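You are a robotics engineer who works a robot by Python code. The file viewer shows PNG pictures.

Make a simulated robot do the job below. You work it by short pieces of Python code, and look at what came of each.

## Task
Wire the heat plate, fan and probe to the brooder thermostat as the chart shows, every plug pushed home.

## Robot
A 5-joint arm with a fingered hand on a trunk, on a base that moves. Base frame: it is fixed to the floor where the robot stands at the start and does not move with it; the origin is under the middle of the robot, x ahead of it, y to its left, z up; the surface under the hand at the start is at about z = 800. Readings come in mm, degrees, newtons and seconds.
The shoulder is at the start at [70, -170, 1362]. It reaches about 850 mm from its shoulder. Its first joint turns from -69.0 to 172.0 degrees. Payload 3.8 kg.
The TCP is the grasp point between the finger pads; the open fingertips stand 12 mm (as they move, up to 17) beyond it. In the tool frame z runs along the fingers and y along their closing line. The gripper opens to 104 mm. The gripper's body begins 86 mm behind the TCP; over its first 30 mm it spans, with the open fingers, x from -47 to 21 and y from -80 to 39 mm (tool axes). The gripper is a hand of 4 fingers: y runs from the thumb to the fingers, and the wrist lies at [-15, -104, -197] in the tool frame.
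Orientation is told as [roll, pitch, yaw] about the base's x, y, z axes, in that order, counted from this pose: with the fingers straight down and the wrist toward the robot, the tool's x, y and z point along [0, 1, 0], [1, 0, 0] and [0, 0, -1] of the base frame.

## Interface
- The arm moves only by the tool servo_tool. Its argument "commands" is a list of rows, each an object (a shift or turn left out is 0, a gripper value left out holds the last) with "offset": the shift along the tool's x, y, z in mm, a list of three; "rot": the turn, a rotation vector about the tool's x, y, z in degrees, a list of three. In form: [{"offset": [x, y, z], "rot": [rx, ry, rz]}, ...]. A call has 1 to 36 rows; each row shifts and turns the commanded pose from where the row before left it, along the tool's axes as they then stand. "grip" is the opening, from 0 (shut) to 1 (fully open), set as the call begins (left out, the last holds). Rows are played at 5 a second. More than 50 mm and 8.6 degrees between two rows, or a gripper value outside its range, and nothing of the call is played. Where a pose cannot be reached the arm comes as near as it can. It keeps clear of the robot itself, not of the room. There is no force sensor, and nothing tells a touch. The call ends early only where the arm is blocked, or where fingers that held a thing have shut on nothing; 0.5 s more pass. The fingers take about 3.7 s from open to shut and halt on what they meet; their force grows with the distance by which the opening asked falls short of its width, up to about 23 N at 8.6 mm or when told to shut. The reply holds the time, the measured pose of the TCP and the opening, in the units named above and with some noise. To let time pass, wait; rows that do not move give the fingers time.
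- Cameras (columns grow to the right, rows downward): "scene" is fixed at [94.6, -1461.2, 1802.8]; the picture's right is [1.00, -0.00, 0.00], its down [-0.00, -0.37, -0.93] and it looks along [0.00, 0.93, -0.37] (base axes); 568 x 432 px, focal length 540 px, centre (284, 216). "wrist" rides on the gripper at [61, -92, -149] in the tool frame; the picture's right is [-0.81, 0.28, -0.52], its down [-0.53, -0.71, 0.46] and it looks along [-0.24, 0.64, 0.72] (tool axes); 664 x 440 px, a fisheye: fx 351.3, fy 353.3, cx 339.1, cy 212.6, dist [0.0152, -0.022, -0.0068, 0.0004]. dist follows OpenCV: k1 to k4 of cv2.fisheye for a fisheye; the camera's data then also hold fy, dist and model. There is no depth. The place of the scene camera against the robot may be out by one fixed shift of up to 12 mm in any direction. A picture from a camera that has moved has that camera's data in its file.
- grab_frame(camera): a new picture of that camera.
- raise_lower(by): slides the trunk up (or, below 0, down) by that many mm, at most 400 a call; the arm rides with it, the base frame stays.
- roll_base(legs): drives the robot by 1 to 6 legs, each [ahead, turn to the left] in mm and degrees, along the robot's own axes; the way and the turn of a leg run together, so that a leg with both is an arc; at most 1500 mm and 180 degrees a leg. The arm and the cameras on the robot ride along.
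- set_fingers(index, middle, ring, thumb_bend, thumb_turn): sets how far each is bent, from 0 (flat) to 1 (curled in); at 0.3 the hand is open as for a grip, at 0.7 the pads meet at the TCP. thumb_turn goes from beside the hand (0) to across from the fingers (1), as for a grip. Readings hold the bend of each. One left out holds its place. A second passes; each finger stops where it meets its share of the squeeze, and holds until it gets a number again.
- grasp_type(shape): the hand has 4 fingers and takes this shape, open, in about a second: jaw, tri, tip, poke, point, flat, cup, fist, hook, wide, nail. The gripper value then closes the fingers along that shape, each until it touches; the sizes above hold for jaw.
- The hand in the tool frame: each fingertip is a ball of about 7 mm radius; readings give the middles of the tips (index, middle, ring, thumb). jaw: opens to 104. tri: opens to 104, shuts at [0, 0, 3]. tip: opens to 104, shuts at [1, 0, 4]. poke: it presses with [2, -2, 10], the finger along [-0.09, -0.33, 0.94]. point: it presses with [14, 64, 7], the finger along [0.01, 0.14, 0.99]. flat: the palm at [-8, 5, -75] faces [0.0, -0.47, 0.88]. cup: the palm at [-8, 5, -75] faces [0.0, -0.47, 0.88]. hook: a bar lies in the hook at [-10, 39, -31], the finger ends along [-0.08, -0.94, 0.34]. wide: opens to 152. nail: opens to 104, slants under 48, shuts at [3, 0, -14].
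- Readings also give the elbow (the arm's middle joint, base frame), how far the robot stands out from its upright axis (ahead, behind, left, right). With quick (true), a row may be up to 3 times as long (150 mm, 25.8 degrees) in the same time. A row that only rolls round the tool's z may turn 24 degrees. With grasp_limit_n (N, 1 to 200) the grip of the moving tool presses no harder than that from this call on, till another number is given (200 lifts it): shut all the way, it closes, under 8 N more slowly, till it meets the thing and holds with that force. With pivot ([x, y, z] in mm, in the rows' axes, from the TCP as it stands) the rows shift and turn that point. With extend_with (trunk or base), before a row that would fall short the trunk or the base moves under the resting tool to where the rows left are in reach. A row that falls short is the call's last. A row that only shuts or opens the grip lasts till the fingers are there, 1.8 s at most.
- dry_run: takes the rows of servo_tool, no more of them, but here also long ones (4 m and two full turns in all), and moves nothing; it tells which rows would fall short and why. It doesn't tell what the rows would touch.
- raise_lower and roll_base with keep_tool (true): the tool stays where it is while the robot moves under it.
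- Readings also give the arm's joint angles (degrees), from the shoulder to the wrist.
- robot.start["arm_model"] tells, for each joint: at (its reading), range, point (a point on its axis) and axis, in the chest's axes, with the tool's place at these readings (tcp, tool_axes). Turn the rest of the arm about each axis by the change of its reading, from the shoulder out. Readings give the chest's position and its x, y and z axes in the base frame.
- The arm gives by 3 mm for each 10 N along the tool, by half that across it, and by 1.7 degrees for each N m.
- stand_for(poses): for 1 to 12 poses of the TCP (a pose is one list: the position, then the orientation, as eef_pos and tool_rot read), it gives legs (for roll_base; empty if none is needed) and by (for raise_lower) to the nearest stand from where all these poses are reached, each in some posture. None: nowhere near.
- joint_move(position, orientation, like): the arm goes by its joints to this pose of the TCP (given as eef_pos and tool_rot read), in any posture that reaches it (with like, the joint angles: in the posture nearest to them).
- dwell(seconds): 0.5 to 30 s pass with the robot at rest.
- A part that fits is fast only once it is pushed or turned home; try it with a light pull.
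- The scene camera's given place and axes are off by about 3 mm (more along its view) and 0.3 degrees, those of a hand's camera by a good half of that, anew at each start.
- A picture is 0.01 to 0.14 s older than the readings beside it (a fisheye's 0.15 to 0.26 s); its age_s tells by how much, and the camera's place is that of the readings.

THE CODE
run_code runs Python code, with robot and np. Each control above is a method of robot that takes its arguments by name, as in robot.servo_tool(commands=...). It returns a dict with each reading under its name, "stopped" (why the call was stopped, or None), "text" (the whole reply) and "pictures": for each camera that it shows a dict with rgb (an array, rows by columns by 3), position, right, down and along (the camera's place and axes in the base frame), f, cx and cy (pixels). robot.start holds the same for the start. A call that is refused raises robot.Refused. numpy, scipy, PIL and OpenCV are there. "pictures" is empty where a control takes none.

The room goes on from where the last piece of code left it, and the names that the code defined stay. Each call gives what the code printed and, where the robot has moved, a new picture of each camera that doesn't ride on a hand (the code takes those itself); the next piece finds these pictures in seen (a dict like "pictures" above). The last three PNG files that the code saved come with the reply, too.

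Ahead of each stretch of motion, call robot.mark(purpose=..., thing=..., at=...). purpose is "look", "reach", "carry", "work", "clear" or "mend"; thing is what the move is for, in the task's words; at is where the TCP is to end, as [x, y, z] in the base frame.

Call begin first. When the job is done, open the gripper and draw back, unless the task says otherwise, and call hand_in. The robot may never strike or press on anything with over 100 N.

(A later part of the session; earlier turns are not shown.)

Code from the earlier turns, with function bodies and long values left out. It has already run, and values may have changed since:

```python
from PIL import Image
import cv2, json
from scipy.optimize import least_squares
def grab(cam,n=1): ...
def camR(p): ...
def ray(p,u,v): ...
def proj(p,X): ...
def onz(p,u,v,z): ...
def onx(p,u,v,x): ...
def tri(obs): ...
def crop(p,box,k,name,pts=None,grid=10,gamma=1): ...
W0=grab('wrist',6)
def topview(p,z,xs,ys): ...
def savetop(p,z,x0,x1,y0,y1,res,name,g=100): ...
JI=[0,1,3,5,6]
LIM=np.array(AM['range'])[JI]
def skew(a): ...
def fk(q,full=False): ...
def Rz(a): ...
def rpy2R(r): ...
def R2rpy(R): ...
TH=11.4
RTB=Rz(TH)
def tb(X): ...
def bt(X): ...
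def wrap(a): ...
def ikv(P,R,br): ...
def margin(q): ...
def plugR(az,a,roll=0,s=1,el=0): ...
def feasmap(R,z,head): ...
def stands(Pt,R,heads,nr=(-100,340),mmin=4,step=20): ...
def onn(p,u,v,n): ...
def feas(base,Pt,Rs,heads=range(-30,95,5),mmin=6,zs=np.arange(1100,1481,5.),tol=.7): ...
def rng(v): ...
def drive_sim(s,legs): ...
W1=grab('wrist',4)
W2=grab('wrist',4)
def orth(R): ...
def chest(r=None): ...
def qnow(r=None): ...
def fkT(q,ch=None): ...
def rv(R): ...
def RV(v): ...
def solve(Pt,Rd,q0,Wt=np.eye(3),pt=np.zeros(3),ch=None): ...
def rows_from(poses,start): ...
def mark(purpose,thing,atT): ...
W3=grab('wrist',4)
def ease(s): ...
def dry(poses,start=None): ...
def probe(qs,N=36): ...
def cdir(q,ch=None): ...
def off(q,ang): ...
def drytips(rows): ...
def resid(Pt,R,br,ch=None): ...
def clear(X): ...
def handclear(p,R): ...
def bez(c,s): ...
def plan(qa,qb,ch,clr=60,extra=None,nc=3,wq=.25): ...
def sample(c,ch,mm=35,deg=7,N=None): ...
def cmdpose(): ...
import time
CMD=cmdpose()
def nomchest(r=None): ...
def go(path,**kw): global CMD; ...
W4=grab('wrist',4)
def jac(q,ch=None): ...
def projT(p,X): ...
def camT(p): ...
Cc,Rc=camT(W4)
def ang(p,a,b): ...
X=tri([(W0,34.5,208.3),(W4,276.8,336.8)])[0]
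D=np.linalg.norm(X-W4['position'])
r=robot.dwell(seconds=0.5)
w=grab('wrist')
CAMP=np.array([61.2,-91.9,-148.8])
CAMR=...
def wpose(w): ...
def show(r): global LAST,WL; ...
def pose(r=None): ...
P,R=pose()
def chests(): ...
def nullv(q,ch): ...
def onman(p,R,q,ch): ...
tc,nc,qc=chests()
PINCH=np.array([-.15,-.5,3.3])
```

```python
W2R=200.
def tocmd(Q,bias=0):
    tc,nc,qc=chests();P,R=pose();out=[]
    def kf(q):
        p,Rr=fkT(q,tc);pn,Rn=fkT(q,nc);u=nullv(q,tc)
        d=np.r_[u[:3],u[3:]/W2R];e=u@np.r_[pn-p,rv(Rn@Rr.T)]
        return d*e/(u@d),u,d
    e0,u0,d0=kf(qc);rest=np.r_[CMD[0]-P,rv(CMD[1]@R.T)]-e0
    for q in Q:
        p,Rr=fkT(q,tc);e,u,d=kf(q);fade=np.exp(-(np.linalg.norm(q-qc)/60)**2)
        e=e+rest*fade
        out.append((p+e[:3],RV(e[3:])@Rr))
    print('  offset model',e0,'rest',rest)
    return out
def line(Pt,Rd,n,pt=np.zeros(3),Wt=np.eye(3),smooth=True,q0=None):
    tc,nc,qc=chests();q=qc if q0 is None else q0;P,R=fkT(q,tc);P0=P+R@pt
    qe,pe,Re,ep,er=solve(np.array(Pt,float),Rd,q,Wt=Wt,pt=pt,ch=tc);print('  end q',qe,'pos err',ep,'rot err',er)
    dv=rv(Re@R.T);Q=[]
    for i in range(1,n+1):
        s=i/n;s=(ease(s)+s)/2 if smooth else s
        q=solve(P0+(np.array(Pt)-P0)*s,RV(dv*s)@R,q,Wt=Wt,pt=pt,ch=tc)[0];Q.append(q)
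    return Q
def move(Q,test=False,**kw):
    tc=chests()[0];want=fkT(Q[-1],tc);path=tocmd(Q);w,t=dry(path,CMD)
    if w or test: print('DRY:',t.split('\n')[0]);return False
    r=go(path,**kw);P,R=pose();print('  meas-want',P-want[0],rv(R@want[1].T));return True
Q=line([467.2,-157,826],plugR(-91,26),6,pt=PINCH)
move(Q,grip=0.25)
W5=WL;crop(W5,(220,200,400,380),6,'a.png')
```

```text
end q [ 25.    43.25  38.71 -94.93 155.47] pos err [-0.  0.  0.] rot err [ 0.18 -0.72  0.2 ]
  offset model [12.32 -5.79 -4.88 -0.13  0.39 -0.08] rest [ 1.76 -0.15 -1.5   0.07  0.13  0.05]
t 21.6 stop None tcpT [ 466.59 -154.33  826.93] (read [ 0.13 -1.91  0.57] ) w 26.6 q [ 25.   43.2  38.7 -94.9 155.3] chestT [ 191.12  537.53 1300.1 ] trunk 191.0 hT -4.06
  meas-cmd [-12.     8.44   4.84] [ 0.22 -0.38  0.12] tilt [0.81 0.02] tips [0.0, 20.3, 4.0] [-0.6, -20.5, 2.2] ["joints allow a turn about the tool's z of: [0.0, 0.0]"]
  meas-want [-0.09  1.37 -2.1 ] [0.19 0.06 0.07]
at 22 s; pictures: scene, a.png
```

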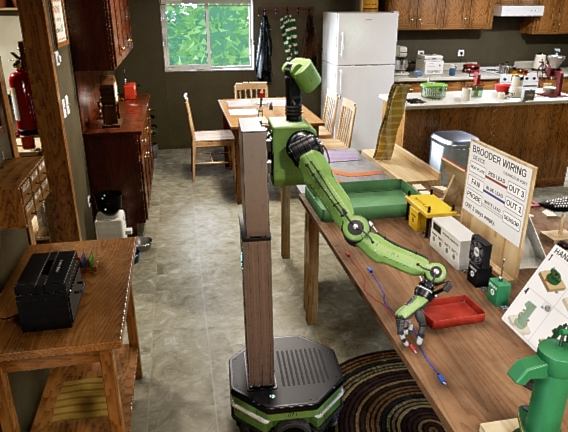

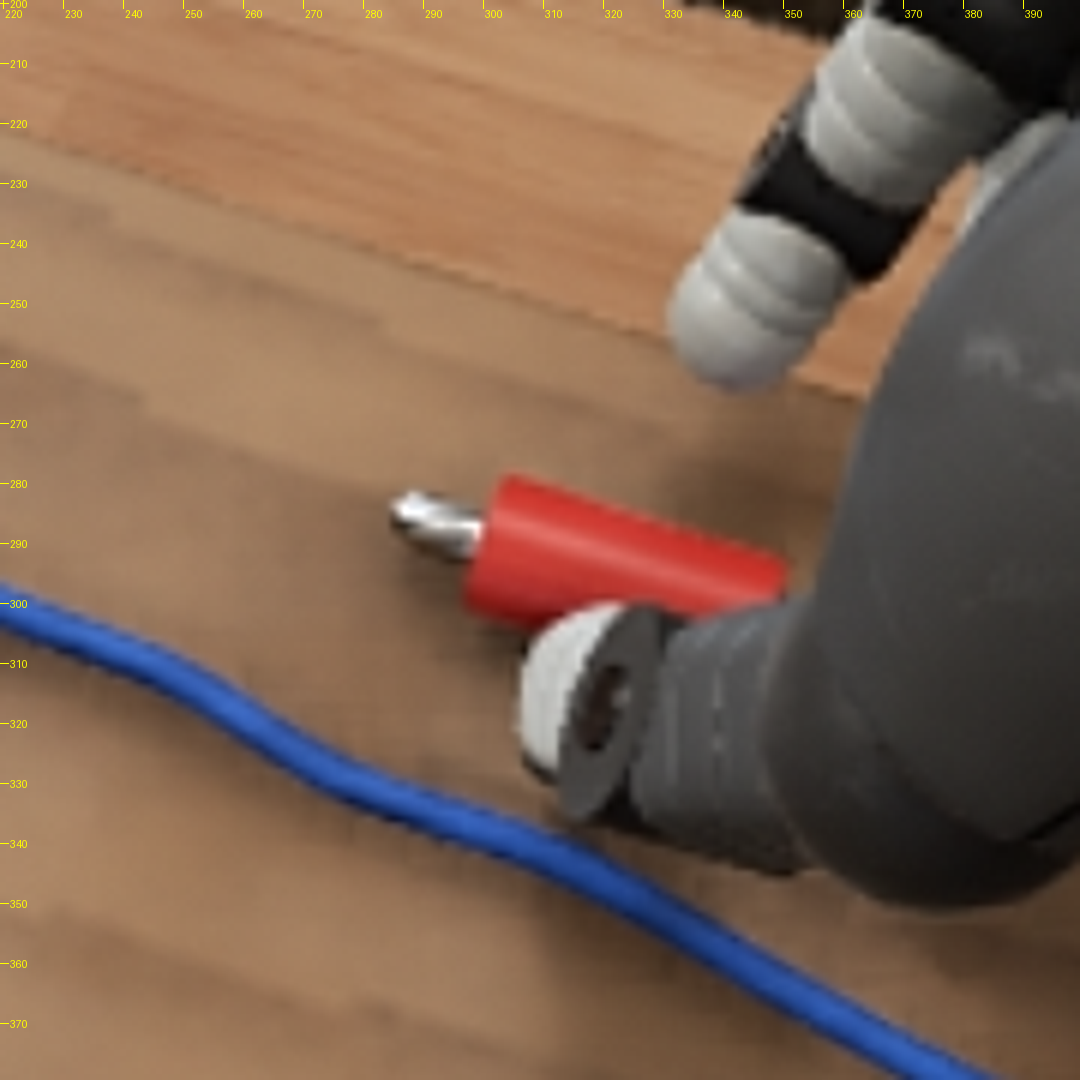

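```python
X,e=tri([(W0,34.5,208.3),(W4,276.8,336.8),(W5,300.7,289.2)]);print(tb(X),e)
print(tb(onz(W5,300.7,289.2,808.5)),tb(onz(W5,284.5,283.7,808.5)))
P,R=pose();print('tips',P+np.array(LAST['fingertips'])@R.T)
# silhouette fit of the coloured body
def cylpts(F,ax,Cc,L=28.,r=6.5,n=24):
    ax=ax/np.linalg.norm(ax);a=np.cross(ax,F-Cc);a/=np.linalg.norm(a);b=np.cross(ax,a);th=np.linspace(0,2*np.pi,n,endpoint=False)
    ring=r*(np.cos(th)[:,None]*a+np.sin(th)[:,None]*b);s=np.linspace(0,L,8)[:,None]
    return np.vstack([F+ring,F-L*ax+ring,F+r*a-s*ax,F-r*a-s*ax])
F=tb(onz(W5,300.7,289.2,808.5));ax=Rz(-91)[:,0]
crop(W5,(275,245,365,325),12,'a.png',pts=projT(W5,np.vstack([cylpts(F,ax,camT(W5)[0]),F+9.5*ax,P+R@LAST['fingertips'][0]])),grid=5)
```

```text
[ 467.32 -172.76  807.64] [0.36997355453656405, 1.1623255889518065, 1.2308688469820397]
[ 469.05 -172.21  808.5 ] [ 468.88 -182.1   808.5 ]
tips [[ 446.32 -155.8   823.09]
 [ 471.31 -126.08  865.42]
 [ 472.83 -107.96  866.28]
 [ 487.11 -155.    824.92]]
at 22 s; pictures: a.png
```

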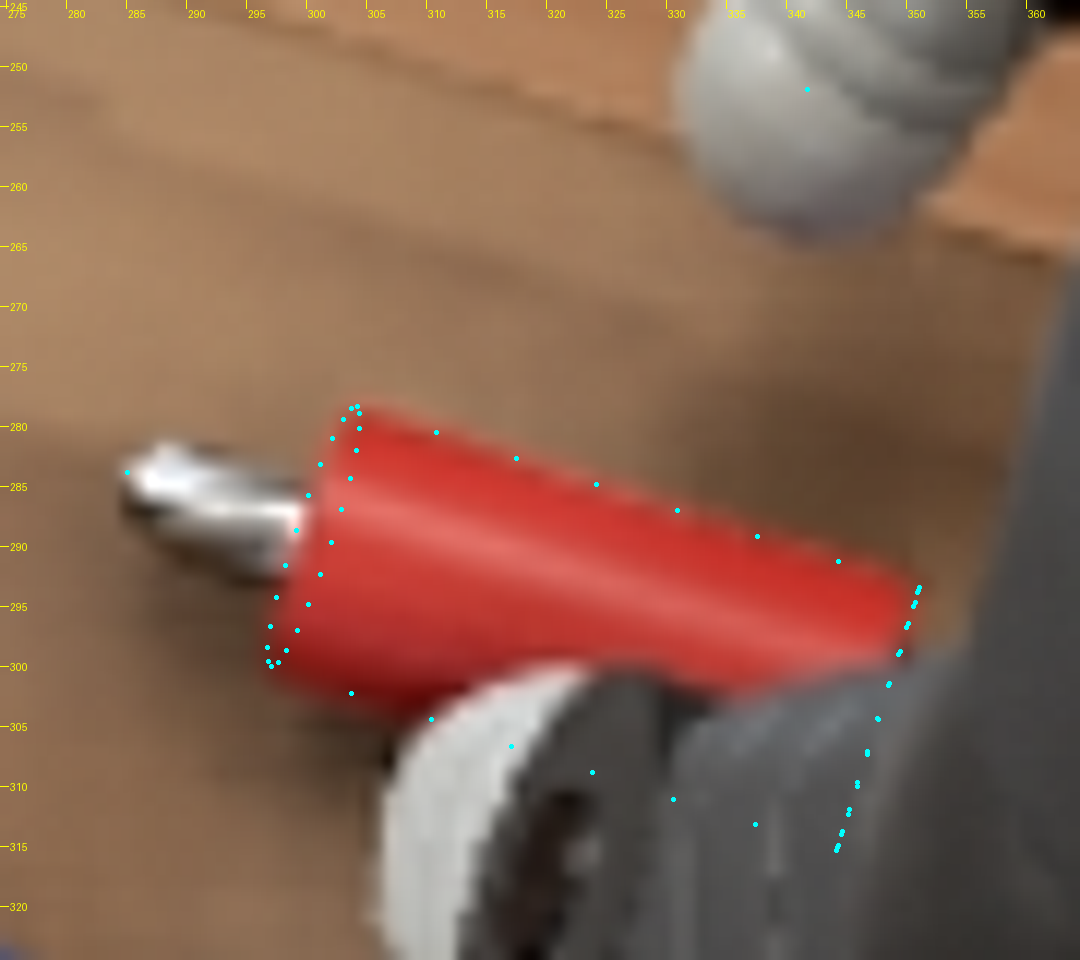

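```python
S5=grab('scene',6);P,R=pose()
crop(S5,(380,260,460,360),10,'a.png',pts=projT(S5,P+np.vstack([LAST['fingertips'],[[-14,28,-21],[-35,28,-28]]])@R.T))
tc,nc,qc=chests()
for a,az in ((26,-90),(30,-90),(30,-93),(33,-93)):
    q,p,Rr,ep,er=solve(np.array([468.2,-156,807.8]),plugR(az,a),qc,pt=PINCH,ch=tc,Wt=np.diag([3,.3,3]));print(a,az,q,er,(p+np.array([[0,13.5,4],[-.6,-13.5,2.6]])@Rr.T).round(1).tolist())
```

```text
26 -90 [ 25.02  42.34  36.16 -90.78 156.25] [ 0.01 -2.21  0.01] [[454.2, -156.4, 806.7], [481.2, -155.3, 808.7]]
30 -90 [ 20.91  42.21  41.94 -91.29 161.01] [ 0.02 -3.7   0.01] [[454.3, -156.5, 806.4], [481.1, -155.3, 809.0]]
30 -93 [ 23.43  42.04  38.42 -91.04 162.43] [ 0.02 -4.41  0.01] [[454.3, -155.7, 806.2], [481.2, -155.9, 809.2]]
33 -93 [ 20.52  41.96  42.47 -91.22 166.09] [ 0.03 -5.87  0.01] [[454.3, -155.8, 805.9], [481.1, -155.9, 809.5]]
at 22 s; pictures: a.png
```

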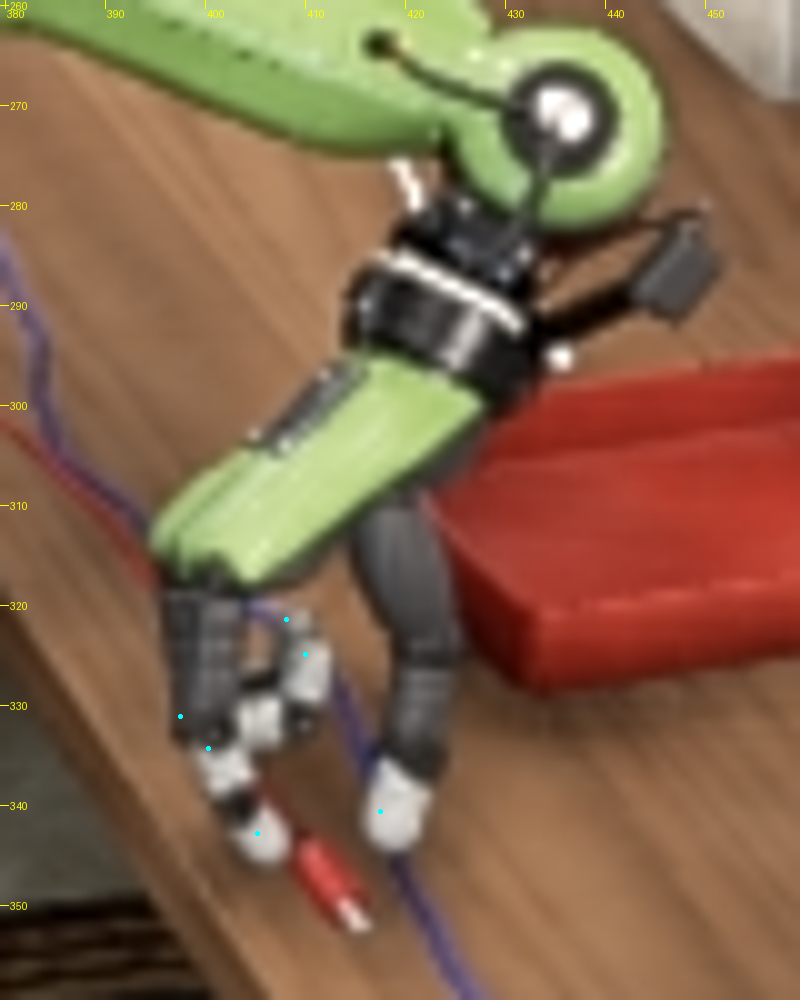

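```python
Q=line([468.3,-156,807.3],plugR(-89,25),4,pt=PINCH,Wt=np.diag([3,.3,3]))
move(Q)
W6=WL;P,R=pose();print(P+np.array(LAST['fingertips'])@R.T,LAST['bend'])
crop(W6,(275,225,385,335),9,'a.png',pts=projT(W6,np.vstack([cylpts(F,ax,camT(W6)[0]),P+np.array(LAST['fingertips'])[[0,3]]@R.T])))
```

```text
end q [ 25.3   42.4   35.68 -90.57 154.61] pos err [-0.  0.  0.] rot err [ 0.   -1.73  0.  ]
  offset model [10.49 -7.04 -5.69 -0.09  0.33 -0.09] rest [ 1.51 -1.4   0.85 -0.13  0.05 -0.03]
t 22.6 stop None tcpT [ 466.44 -156.94  812.59] (read [1.62 0.74 0.01] ) w 26.7 q [ 25.1  42.5  36.1 -90.8 154.8] chestT [ 191.29  537.9  1300.1 ] trunk 191.0 hT -4.06
  meas-cmd [-12.67   6.26   7.48] [-0.12 -0.33 -0.02] tilt [ 0.8  -0.01] tips [0.1, 19.0, 3.2] [-0.6, -20.5, 2.2] ["joints allow a turn about the tool's z of: [10.0, 0.0]"]
  meas-want [-1.24 -2.19  2.25] [-0.33  0.03 -0.14]
[[ 447.56 -158.69  809.18]
 [ 469.67 -128.76  851.28]
 [ 470.67 -110.6   852.24]
 [ 487.   -157.02  810.95]] [0.6, 0.93, 0.95, 0.6, 1.0]
at 23 s; pictures: scene, a.png
```

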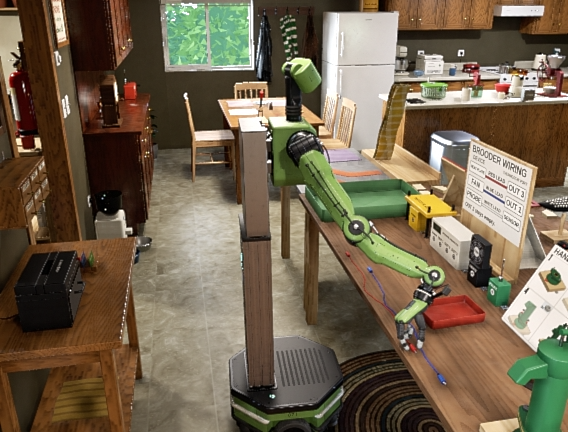

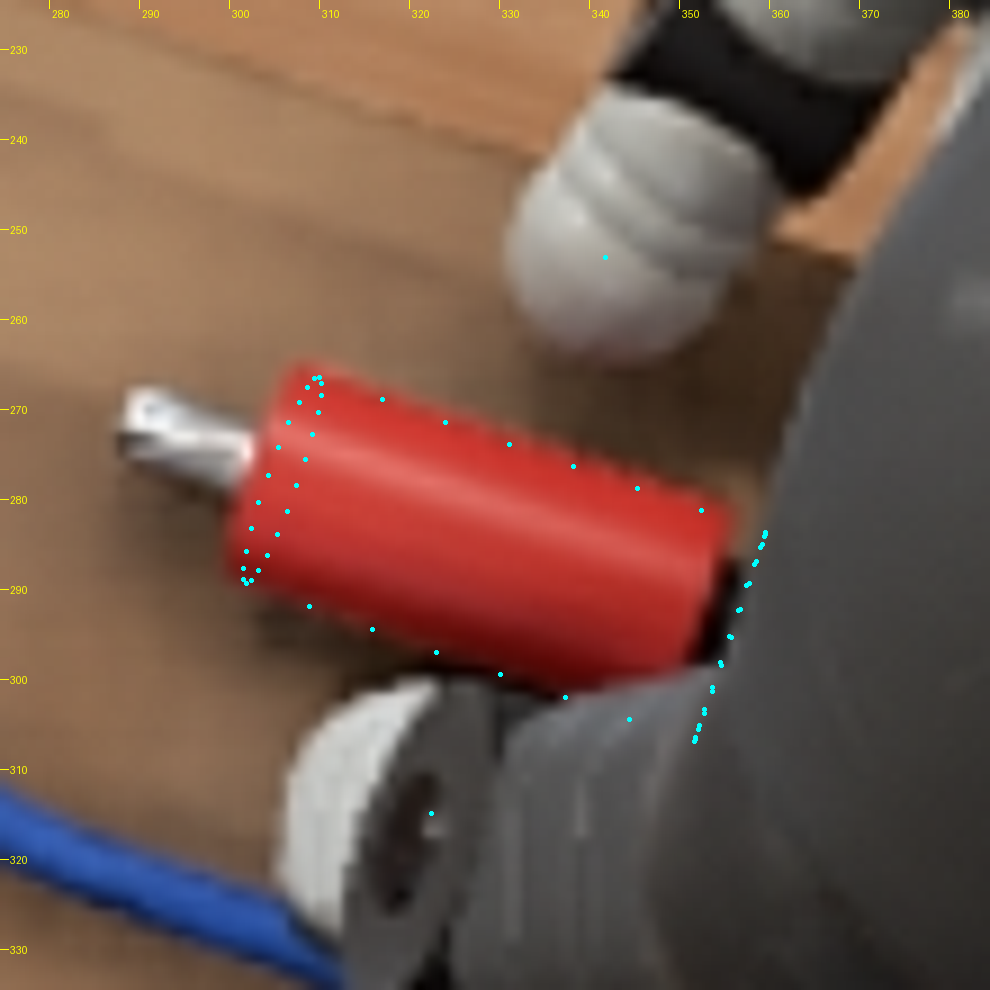

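```python
r=go([CMD]*2,grip=0)
W7=WL;print(LAST['bend'],LAST['fingertips'])
crop(W7,(275,225,385,335),9,'a.png')
```

```text
t 24.3 stop None tcpT [ 466.25 -157.12  812.73] (read [1.67 0.75 0.07] ) w 6.1 q [ 25.1  42.5  36.1 -90.8 154.9] chestT [ 191.02  538.06 1300.1 ] trunk 191.0 hT -4.06
  meas-cmd [-12.86   6.08   7.62] [-0.17 -0.38 -0.03] tilt [ 0.82 -0.01] tips [0.4, 10.3, 4.4] [-0.1, -10.6, 1.4] ["joints allow a turn about the tool's z of: [10.0, 0.0]"]
[0.67, 0.98, 1.0, 0.67, 1.0] [[0.4, 10.3, 4.4], [-8.9, -3.6, -53.9], [-24.8, -7.3, -61.4], [-0.1, -10.6, 1.4]]
at 24 s; pictures: scene, a.png
```

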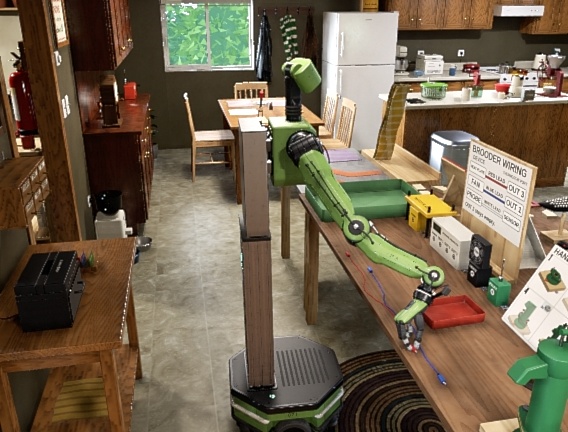

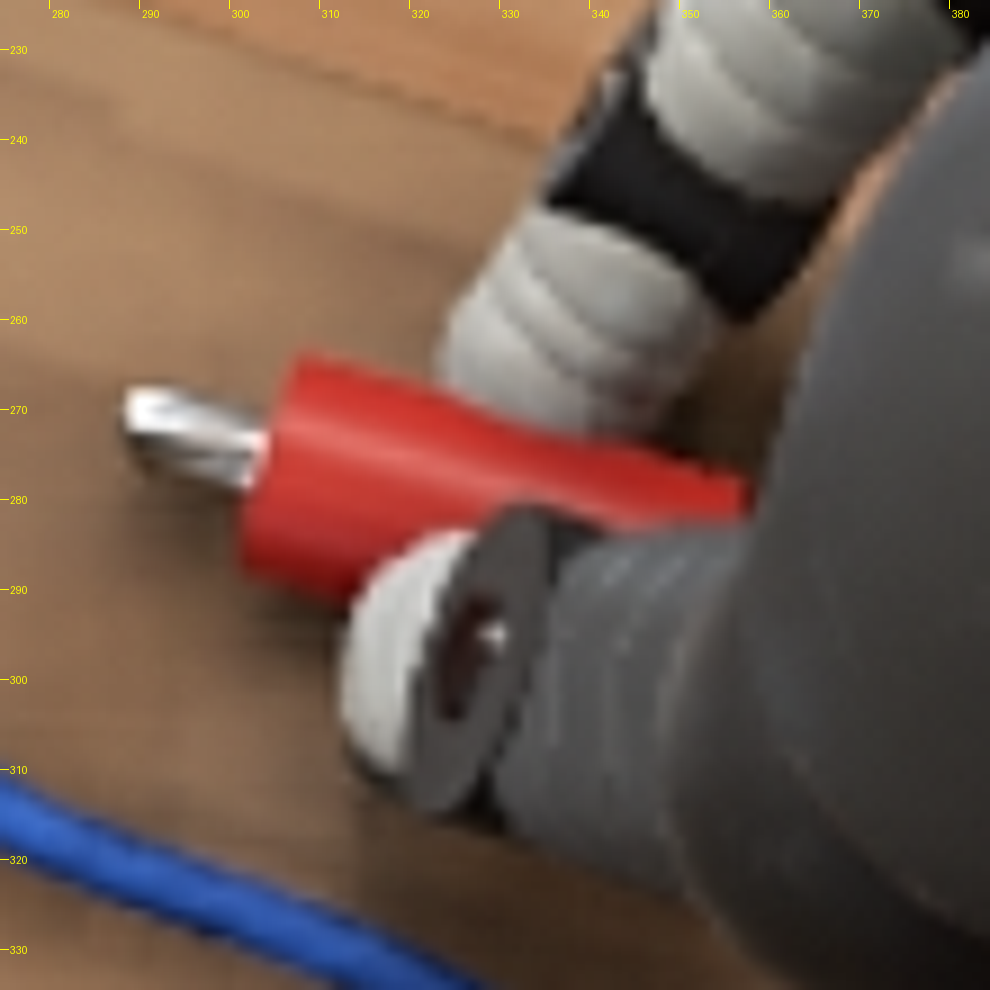

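```python
def rayTool(u,v):
    p=dict(WL);p['position']=CAMP;p['right'],p['down'],p['along']=CAMR.T;return ray(p,u,v)
def projTool(X):
    p=dict(WL);p['position']=CAMP;p['right'],p['down'],p['along']=CAMR.T;return proj(p,X)
P,R=pose();UP=R.T@[0,0,1.]
def onplaneTool(u,v,p0,nrm):
    o,d=rayTool(u,v);return o+d*((p0-o)@nrm)/(d@nrm)
p0=np.array([0,0,3.])-UP*1.2
Ft=onplaneTool(304.5,275.7,p0,UP);e1=onplaneTool(309,263.3,p0+UP*3.15,UP);e2=onplaneTool(357,277.8,p0+UP*3.15,UP);At=(e1-e2)/np.linalg.norm(e1-e2);print(Ft,At,Ft-15*At,UP)
SOCK=dict(out3=np.array([855.5,331.5,847]),out2=np.array([856,391.5,847]),sensor=np.array([857,511.3,847]),heat=np.array([859,731,847]),fan=np.array([856,187.7,847]),probe=np.array([855,47.6,847]))
mark('carry','red lead to OUT 3',SOCK['out3']-[30,0,0])
Q=line(P+[3,6,28],R,4)
move(Q)
W8=WL;print(LAST['bend'],LAST['fingertips'])
crop(W8,(275,225,385,335),9,'a.png',pts=projTool(np.vstack([cylpts(Ft,At,CAMP),Ft+9.5*At])))
```

```text
[13.16 -1.36 10.63] [ 0.9  -0.01  0.43] [-0.38 -1.17  4.19] [ 0.43 -0.03 -0.9 ]
  end q [ 23.08  43.56  44.14 -98.97 154.9 ] pos err [ 0. -0. -0.] rot err [-0.72  2.14 -0.52]
  offset model [10.27 -7.24 -6.23 -0.09  0.33 -0.1 ] rest [ 2.6   1.16 -1.39  0.26  0.05  0.13]
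t 25.6 stop None tcpT [ 471.21 -151.59  840.43] (read [ 1.51  0.27 -0.13] ) w 7.2 q [ 23.4  43.5  43.7 -98.5 154.6] chestT [ 191.33  537.59 1300.1 ] trunk 191.0 hT -4.06
  meas-cmd [-12.3    5.     6.68] [ 0.16 -0.62  0.22] tilt [0.8  0.01] tips [1.4, 11.1, 3.7] [0.1, -11.9, 3.2] ["joints allow a turn about the tool's z of: [0.0, 0.0]"]
  meas-want [ 1.95 -0.47 -0.3 ] [ 0.28 -0.2   0.26]
[0.66, 1.0, 1.0, 0.67, 1.0] [[1.4, 11.1, 3.7], [-7.6, -1.4, -59.3], [-25.2, -3.9, -66.2], [0.1, -11.9, 3.2]]
at 26 s; pictures: scene, a.png
```

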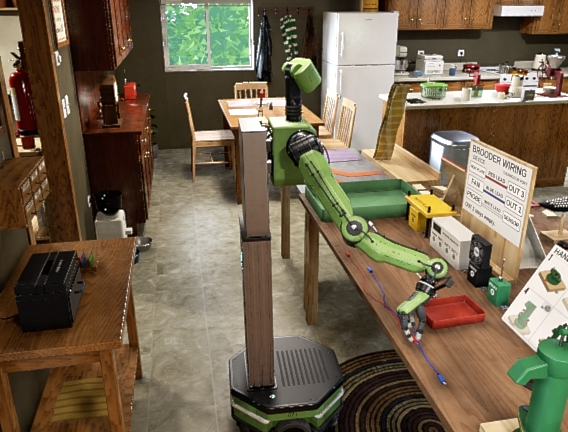

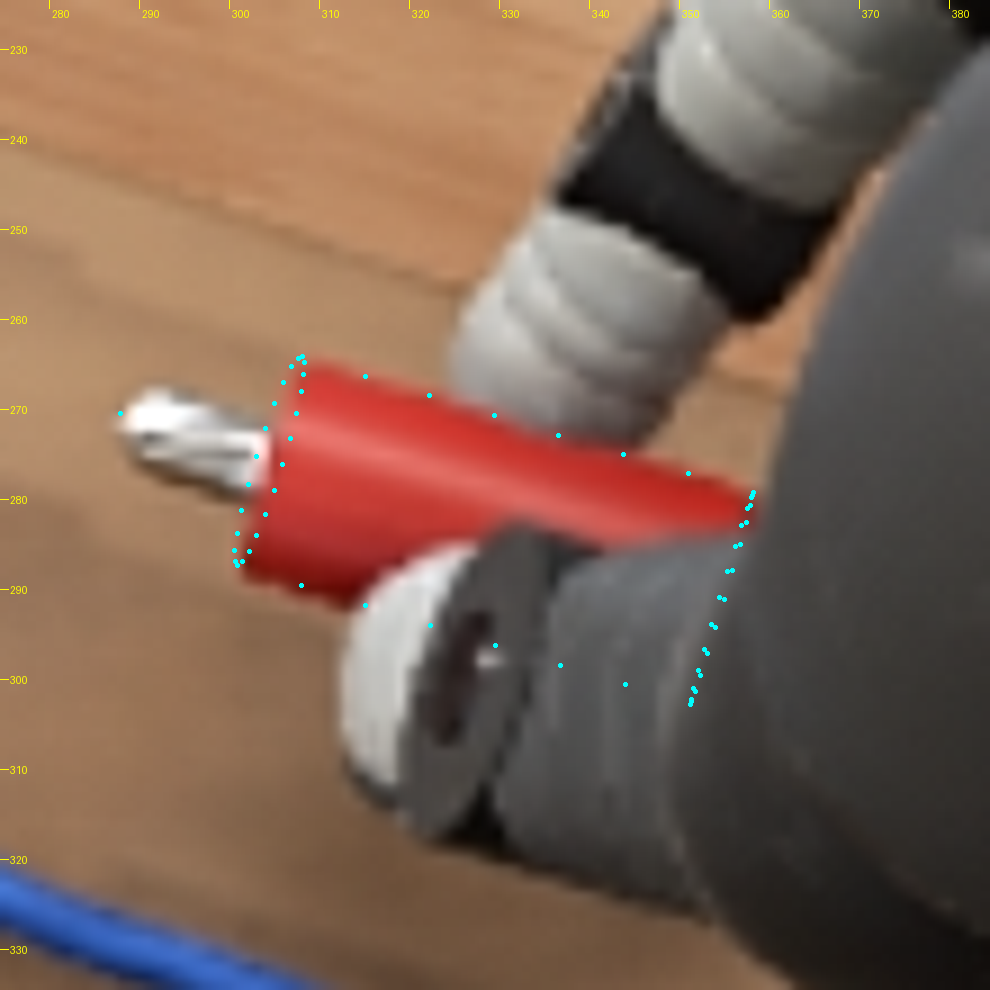

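```python
PINL=9.5
def solveIns(tip,q0,ch,axd=np.array([1.,0,0])):
    def f(q):
        p,R=fkT(q,ch);return np.r_[p+R@(Ft+PINL*At)-tip,(R@At-axd)*200]
    s=least_squares(f,np.clip(q0,LIM[:,0]+1.1,LIM[:,1]-1.1),bounds=(LIM[:,0]+1,LIM[:,1]-1));p,R=fkT(s.x,ch)
    return s.x,np.degrees(np.arctan2(-R[2,1],-R[1,1])),s.cost
tc,nc,qc=chests()
for d in (90,0,-10): print(solveIns(SOCK['out3']-[d,0,0],[32,2,67,-79,101],tc))
qb=solveIns(SOCK['out3']-[90,0,-8],[32,2,67,-79,101],tc)[0]
c=plan(qc,qb,tc,extra=lambda s,p,R:max(0,845+120*np.sin(np.pi*s)-p[2])/15);Q=sample(c,tc,mm=32)
for q in Q: p,R=fkT(q,tc);print(q.round(0),p.round(0),(R@At),handclear(p,R).min().round(0))
move(Q,test=True)
```

```text
(array([ 14.62,   3.05,  94.41, -89.94, 101.39]), np.float64(35.35312422014206), np.float64(8.87575415156359e-26))
(array([ 30.48,   1.99,  69.41, -80.88, 101.15]), np.float64(36.51637278665655), np.float64(1.3118555896358636e-25))
(array([ 32.49,   1.9 ,  65.94, -79.43, 101.15]), np.float64(36.633847198346416), np.float64(2.35759599811183e-26))
[  23.   43.   45. -100.  154.] [ 479. -150.  847.] [ 0.04 -1.    0.  ] 32.0
[  24.   43.   49. -101.  152.] [ 496. -145.  859.] [ 0.09 -1.   -0.  ] 44.0
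[  24.   43.   54. -103.  149.] [ 520. -137.  876.] [ 0.15 -0.99 -0.01] 61.0
[  24.   43.   59. -105.  147.] [ 544. -126.  892.] [ 0.22 -0.97 -0.01] 72.0
[  24.   42.   64. -107.  144.] [ 568. -113.  908.] [ 0.3  -0.95 -0.01] 72.0
[  25.   42.   69. -108.  141.] [591. -98. 922.] [ 0.37 -0.93 -0.01] 79.0
[  25.   41.   73. -108.  139.] [613. -80. 935.] [ 0.45 -0.89 -0.01] 88.0
[  25.   39.   78. -109.  136.] [634. -60. 946.] [ 0.53 -0.85  0.  ] 99.0
[  25.   38.   82. -109.  133.] [654. -37. 955.] [ 0.6  -0.8   0.01] 108.0
[  25.   36.   85. -109.  131.] [671. -12. 961.] [ 0.67 -0.75  0.01] 114.0
[  25.   34.   88. -109.  128.] [687.  14. 963.] [ 0.73 -0.68  0.02] 117.0
[  25.   31.   91. -108.  125.] [700.  42. 963.] [ 0.78 -0.62  0.02] 117.0
[  24.   29.   93. -108.  123.] [711.  71. 960.] [ 0.83 -0.55  0.02] 113.0
[  24.   26.   95. -107.  120.] [720. 100. 953.] [ 0.87 -0.49  0.01] 109.0
[  23.   23.   97. -106.  118.] [726. 129. 945.] [ 0.91 -0.42  0.01] 109.0
[  22.   20.   97. -104.  115.] [731. 158. 934.] [ 0.93 -0.36 -0.  ] 111.0
[  21.   17.   98. -103.  113.] [735. 187. 922.] [ 0.96 -0.3  -0.01] 106.0
[  20.   15.   98. -101.  111.] [737. 215. 910.] [ 0.97 -0.23 -0.02] 93.0
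[ 19.  12.  98. -99. 108.] [738. 243. 896.] [ 0.98 -0.17 -0.02] 79.0
[ 17.   9.  97. -97. 106.] [739. 272. 883.] [ 0.99 -0.12 -0.02] 64.0
[ 16.   6.  97. -95. 104.] [739. 300. 870.] [ 1.   -0.06 -0.01] 50.0
[ 15.   4.  96. -93. 102.] [739. 319. 862.] [ 1.   -0.02 -0.01] 41.0
[ 15.   3.  96. -91. 101.] [740. 328. 858.] [ 1. -0.  0.] 36.0
  offset model [11.33 -6.42 -5.46 -0.12  0.36 -0.09] rest [ 0.97  1.42 -1.22 -0.04  0.27 -0.13]
DRY: every row is in reach
at 26 s; pictures: scene
```

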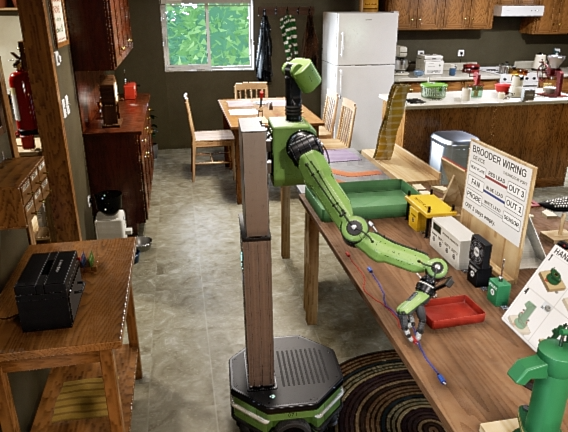

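```python
pa=fkT(qc,tc)[0];pb=fkT(qb,tc)[0];dd=(pb-pa)[:2]/np.linalg.norm((pb-pa)[:2])
c=plan(qc,qb,tc,extra=lambda s,p,R:[max(0,845+135*np.sin(np.pi*s)-p[2])/15,max(0,abs((p-pa)[:2]@[dd[1],-dd[0]])-35)/15]);Q=sample(c,tc,mm=32)
print(np.array([fkT(q,tc)[0] for q in Q[::3]]).round(0).tolist(),min(handclear(*fkT(q,tc)).min() for q in Q))
move(Q)
W9=WL;crop(W9,(0,0,664,440),2,'a.png',grid=50)
crop(W9,(275,225,385,335),9,'b.png',pts=projTool(np.vstack([cylpts(Ft,At,CAMP),Ft+9.5*At])))
u,v=projT(W9,SOCK['out3']);crop(W9,(u-35,v-35,u+35,v+35),14,'c.png',pts=[u,v],grid=5)
```

```text
[[476.0, -151.0, 848.0], [522.0, -119.0, 904.0], [571.0, -52.0, 951.0], [614.0, 30.0, 976.0], [659.0, 113.0, 967.0], [699.0, 193.0, 931.0], [728.0, 274.0, 889.0], [740.0, 328.0, 858.0]] 33.120162459003495
  offset model [11.33 -6.42 -5.46 -0.12  0.36 -0.09] rest [ 0.97  1.42 -1.22 -0.04  0.27 -0.13]
t 31.0 stop None tcpT [739.75 328.34 857.06] (read [ 1.32 -0.75  0.74] ) w 6.8 q [ 14.8   3.2  96.  -91.4 101.7] chestT [ 191.55  537.65 1300.1 ] trunk 191.0 hT -4.06
  meas-cmd [-0.04 -1.12 -0.29] [ 0.04 -0.36 -0.36] tilt [0.79 0.01] tips [0.9, 10.6, 3.6] [0.1, -11.9, 3.2] ["joints allow a turn about the tool's z of: [0.0, -20.0]"]
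  meas-want [ 0.22  0.06 -0.49] [-0.01 -0.32 -0.4 ]
at 31 s; pictures: scene, a.png, b.png, c.png
```

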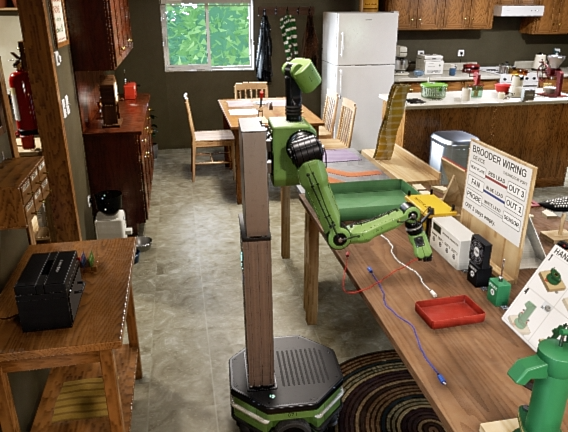

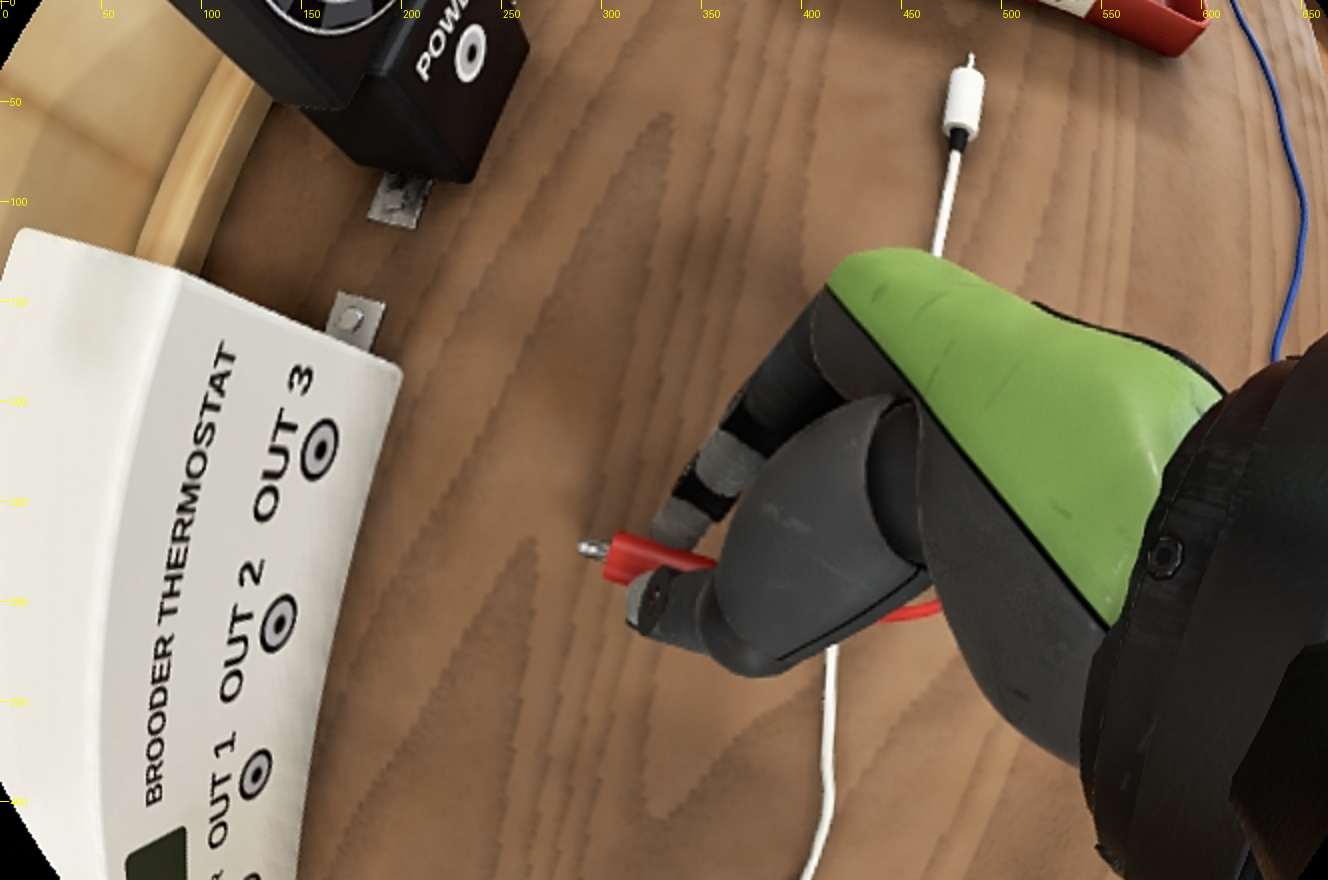

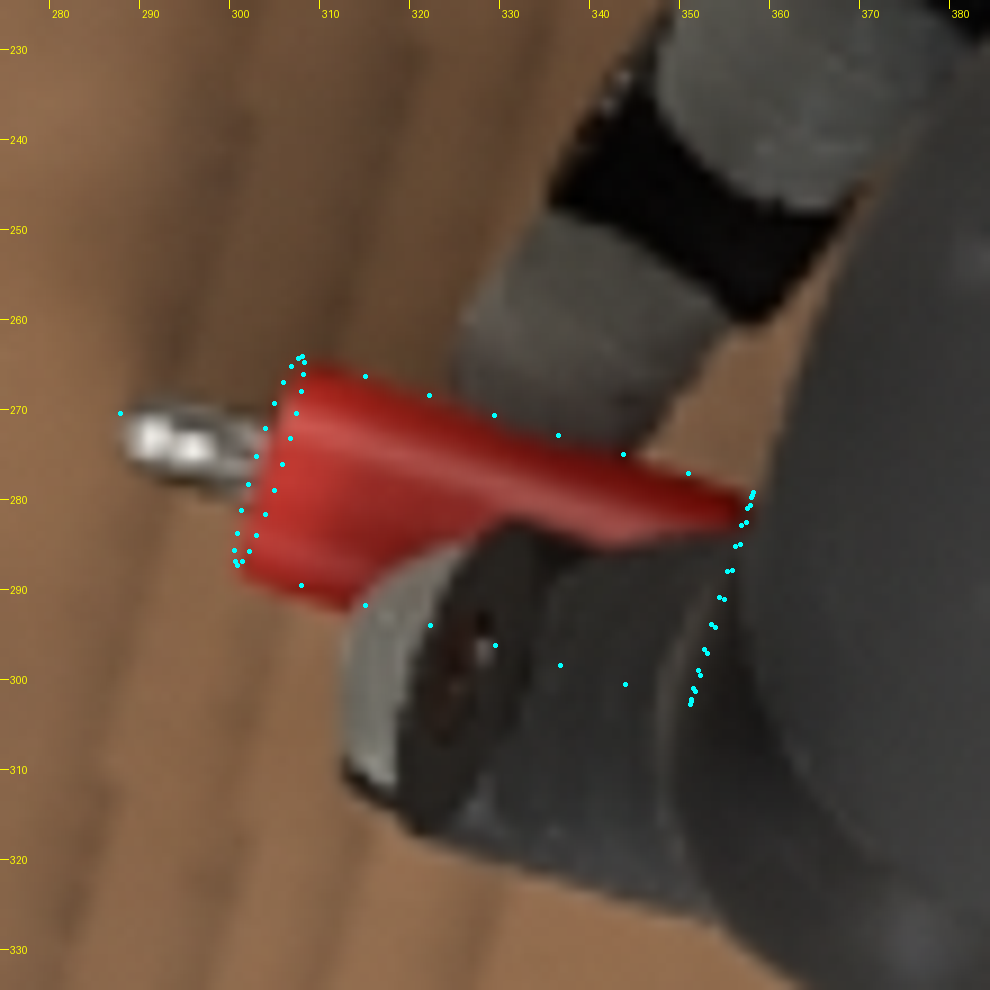

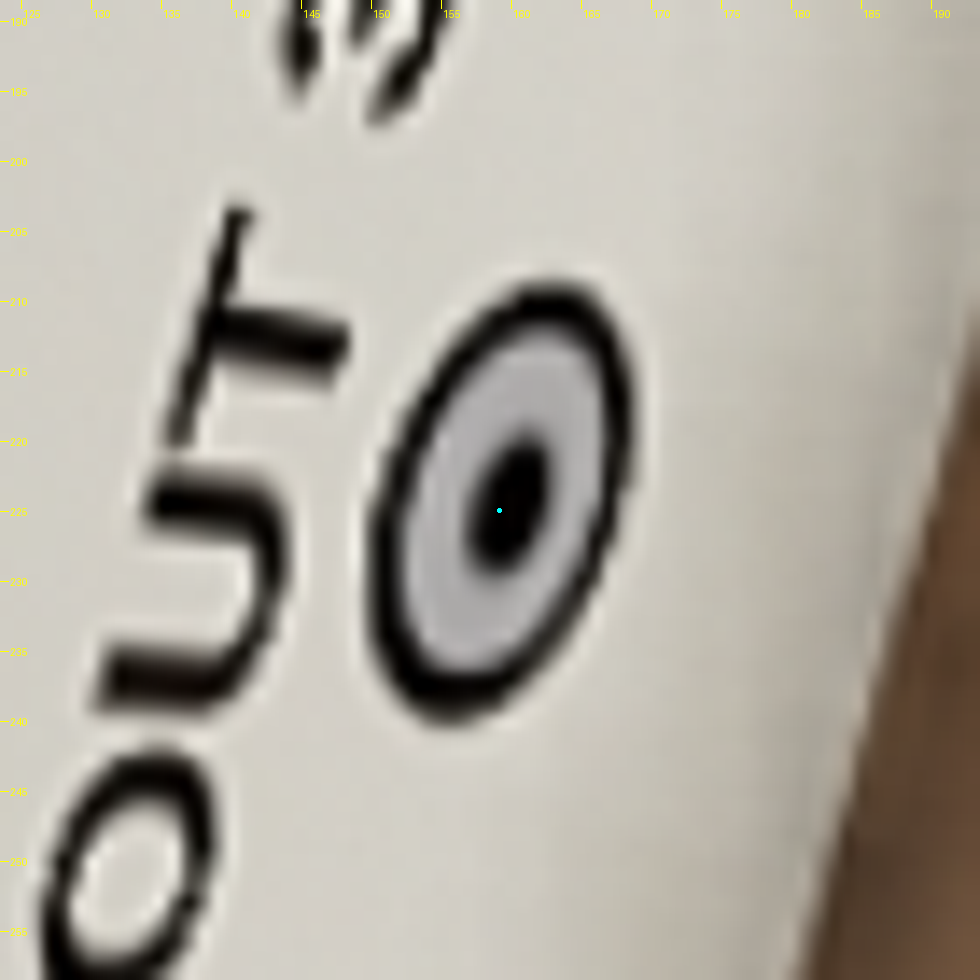

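```python
S9=grab('scene',6);crop(S9,(320,200,480,345),7,'a.png')
def panel(w,X,half=14,res=.2):
    a=np.arange(-half,half+1e-6,res);T,Z=np.meshgrid(-a,-a);Pp=np.c_[np.full(T.size,X[0]),X[1]+T.ravel(),X[2]+Z.ravel()]
    uv=projT(w,Pp).astype(np.float32).reshape(len(a),len(a),2);return cv2.remap(w['rgb'],uv[...,0],uv[...,1],cv2.INTER_CUBIC),T,Z
def holepx(w,X,rad=5.5):
    X=np.array(X,float)
    im,T,Z=panel(w,X);g=im.mean(2).astype(np.float32)
    a=np.arange(-7,7.01,.2);rr=np.hypot(*np.meshgrid(a,a));k=(rr<3.2)*-1./(rr<3.2).sum()+((rr>4.3)&(rr<6.8))*1./((rr>4.3)&(rr<6.8)).sum()
    s=cv2.filter2D(g,-1,k.astype(np.float32));s[np.hypot(T,Z)>6]=-1e9;i=np.unravel_index(s.argmax(),s.shape);c=np.array([T[i],Z[i]])
    for it in range(8):
        r_=np.hypot(T-c[0],Z-c[1]);ref=np.median(g[(r_>4.8)&(r_<6)]);wt=np.maximum(0,ref*.9-g)*(r_<rad);c=np.array([(wt*T).sum(),(wt*Z).sum()])/wt.sum()
    return projT(w,X+[0,*c])
SOCK['out1']=np.array([856.5,451.4,847])
OBS=[]
def addobs(w,names):
    d={n:holepx(w,SOCK[n]) for n in names};OBS.append((w,d));print({n:v.round(1).tolist() for n,v in d.items()})
addobs(W1,['heat','sensor','out2','out3']);addobs(W2,['sensor','out1','out2','out3','fan','probe']);addobs(W3,['sensor','out1','out2','out3','fan']);addobs(W9,['out1','out2','out3','fan'])
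def bundle(verbose=True):
    def socks(v):
        d={n:np.array([v[0]+v[4]*i*v[3],v[1]+i*v[3],v[2]]) for i,n in enumerate(['out3','out2','out1','sensor'])}
        for i,n in enumerate(['heat','fan','probe']): d[n]=np.array([v[5+3*i],v[6+3*i],v[2]+v[7+3*i]])
        return d
    def cam(w,v,i):
        p=dict(w);Rc=camR(w);p['position']=w['position']+Rc@v[14:17]+v[20+3*i:23+3*i];p['right'],p['down'],p['along']=(Rc@RV(v[17:20])).T;return p
    def f(v):
        S=socks(v);o=[v[14:17]/[1,1,2],v[17:20]/.15,v[20:]/.8,v[[7,10,13]]/1.5]
        for i,(w,d) in enumerate(OBS):
            p=cam(w,v,i);o.append((projT(p,np.array([S[n] for n in d]))-np.array(list(d.values()))).ravel()/.2)
        return np.concatenate(o)
    v0=np.r_[855.5,331.5,847,60,0,859,731,0,856,188,0,855,48,0,np.zeros(6+3*len(OBS))]
    s=least_squares(f,v0);v=s.x;sd=np.sqrt(np.diag(np.linalg.inv(s.jac.T@s.jac)))
    if verbose: print('cost',round(s.cost,1),'spacing',v[3].round(2),sd[3].round(2),'slope deg',np.degrees(v[4]).round(2),'mount',v[14:20],sd[14:20],'last cam shift',tb(v[-3:]));print({n:x.round(1).tolist() for n,x in socks(v).items()})
    return socks(v),[cam(w,v,i) for i,(w,d) in enumerate(OBS)],v
SB,CB,vB=bundle()
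```

```text
{'heat': [234.2, 147.0], 'sensor': [318.4, 306.0], 'out2': [370.7, 394.5], 'out3': [395.3, 433.5]}
{'sensor': [68.5, 70.2], 'out1': [98.3, 88.4], 'out2': [132.3, 108.9], 'out3': [170.2, 131.6], 'fan': [270.3, 190.3], 'probe': [362.1, 243.2]}
{'sensor': [69.6, 31.2], 'out1': [101.2, 48.8], 'out2': [138.3, 69.9], 'out3': [180.3, 94.3], 'fan': [292.5, 161.0]}
{'out1': [127.8, 387.1], 'out2': [139.4, 311.8], 'out3': [160.0, 224.7], 'fan': [235.5, 26.2]}
cost 11.1 spacing 59.9 0.2 slope deg 0.4 mount [ 0.61  0.57  1.73 -0.07 -0.21 -0.04] [0.75 0.62 1.63 0.09 0.1  0.1 ] last cam shift [-0.62 -0.07  1.8 ]
{'out3': [856.1, 332.1, 844.5], 'out2': [856.6, 392.0, 844.5], 'out1': [857.0, 451.9, 844.5], 'sensor': [857.4, 511.8, 844.5], 'heat': [859.6, 731.9, 844.5], 'fan': [854.7, 187.7, 845.3], 'probe': [854.7, 48.5, 844.5]}
at 31 s; pictures: a.png
```

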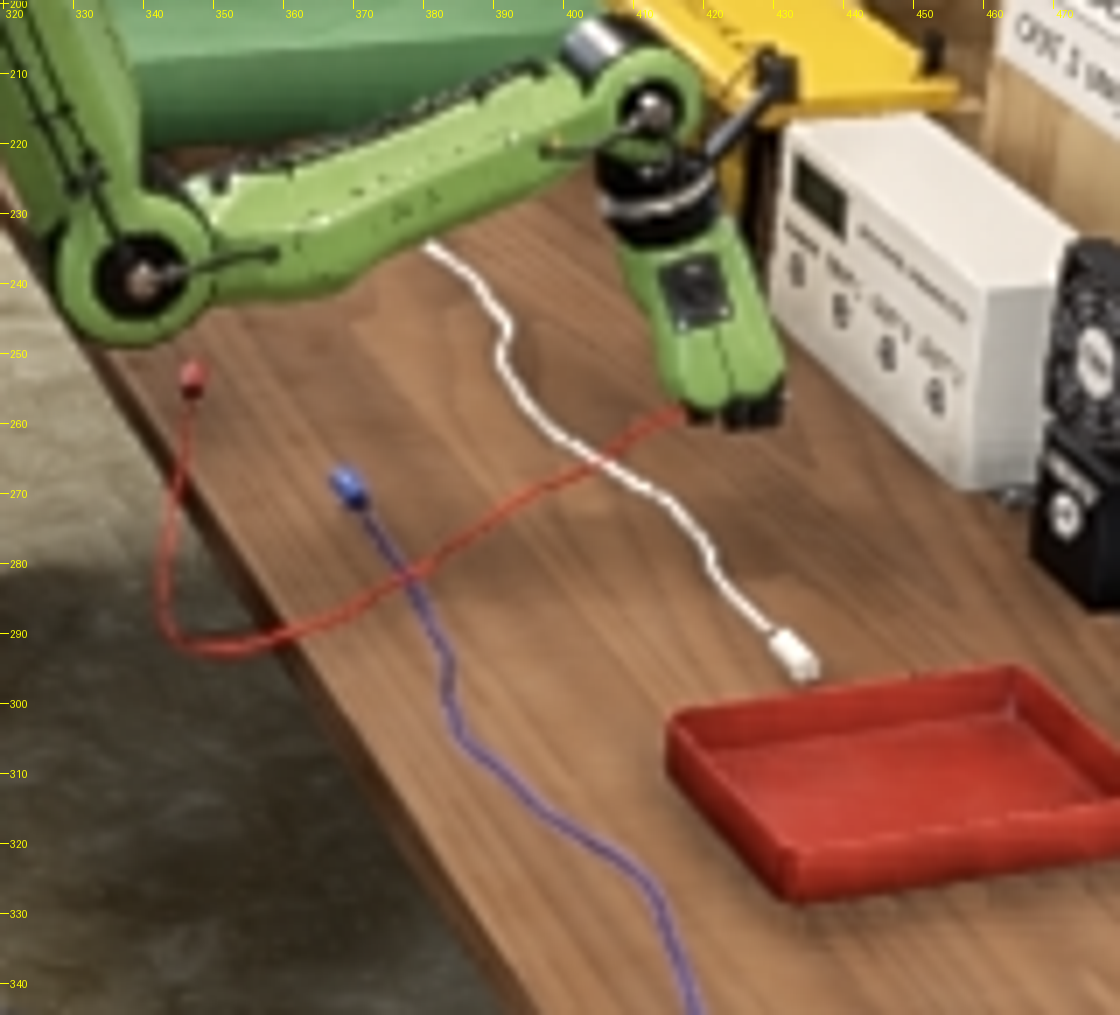

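```python
def plugview(w,F=None,A=None,res=.1,s0=-32,s1=16,hw=10):
    F=Ft if F is None else F;A=At if A is None else A
    b=np.cross(A,F-CAMP);b/=np.linalg.norm(b);s=np.arange(s1,s0,-res);v=np.arange(-hw,hw,res);S_,V_=np.meshgrid(s,v)
    uv=projTool(F+S_.reshape(-1,1)*A+V_.reshape(-1,1)*b).astype(np.float32).reshape(*S_.shape,2)
    return cv2.remap(w['rgb'],uv[...,0],uv[...,1],cv2.INTER_CUBIC),s,v,b
def strip(ws,name,res=.07):
    rows_=[]
    for w in ws:
        im,s,v,b=plugview(w,res=res);f=im.astype(float);red=(f.max(2)-f.min(2))/(f.max(2)+8)
        im=im.copy();im[np.argmin(abs(v)),::6]=(0,255,255);im[::6,np.argmin(abs(s))]=(0,255,255)
        for e in (-6.5,6.5): im[np.argmin(abs(v-e)),::6]=(0,255,255)
        rows_.append(np.hstack([im,np.repeat((np.clip(red,0,1)*255).astype(np.uint8)[...,None],3,2)]))
    Image.fromarray(np.vstack(rows_)).save(name)
W9=grab('wrist',12);strip([W6,W7,W8,W9],'a.png')
```

```text
at 31 s; pictures: a.png
```

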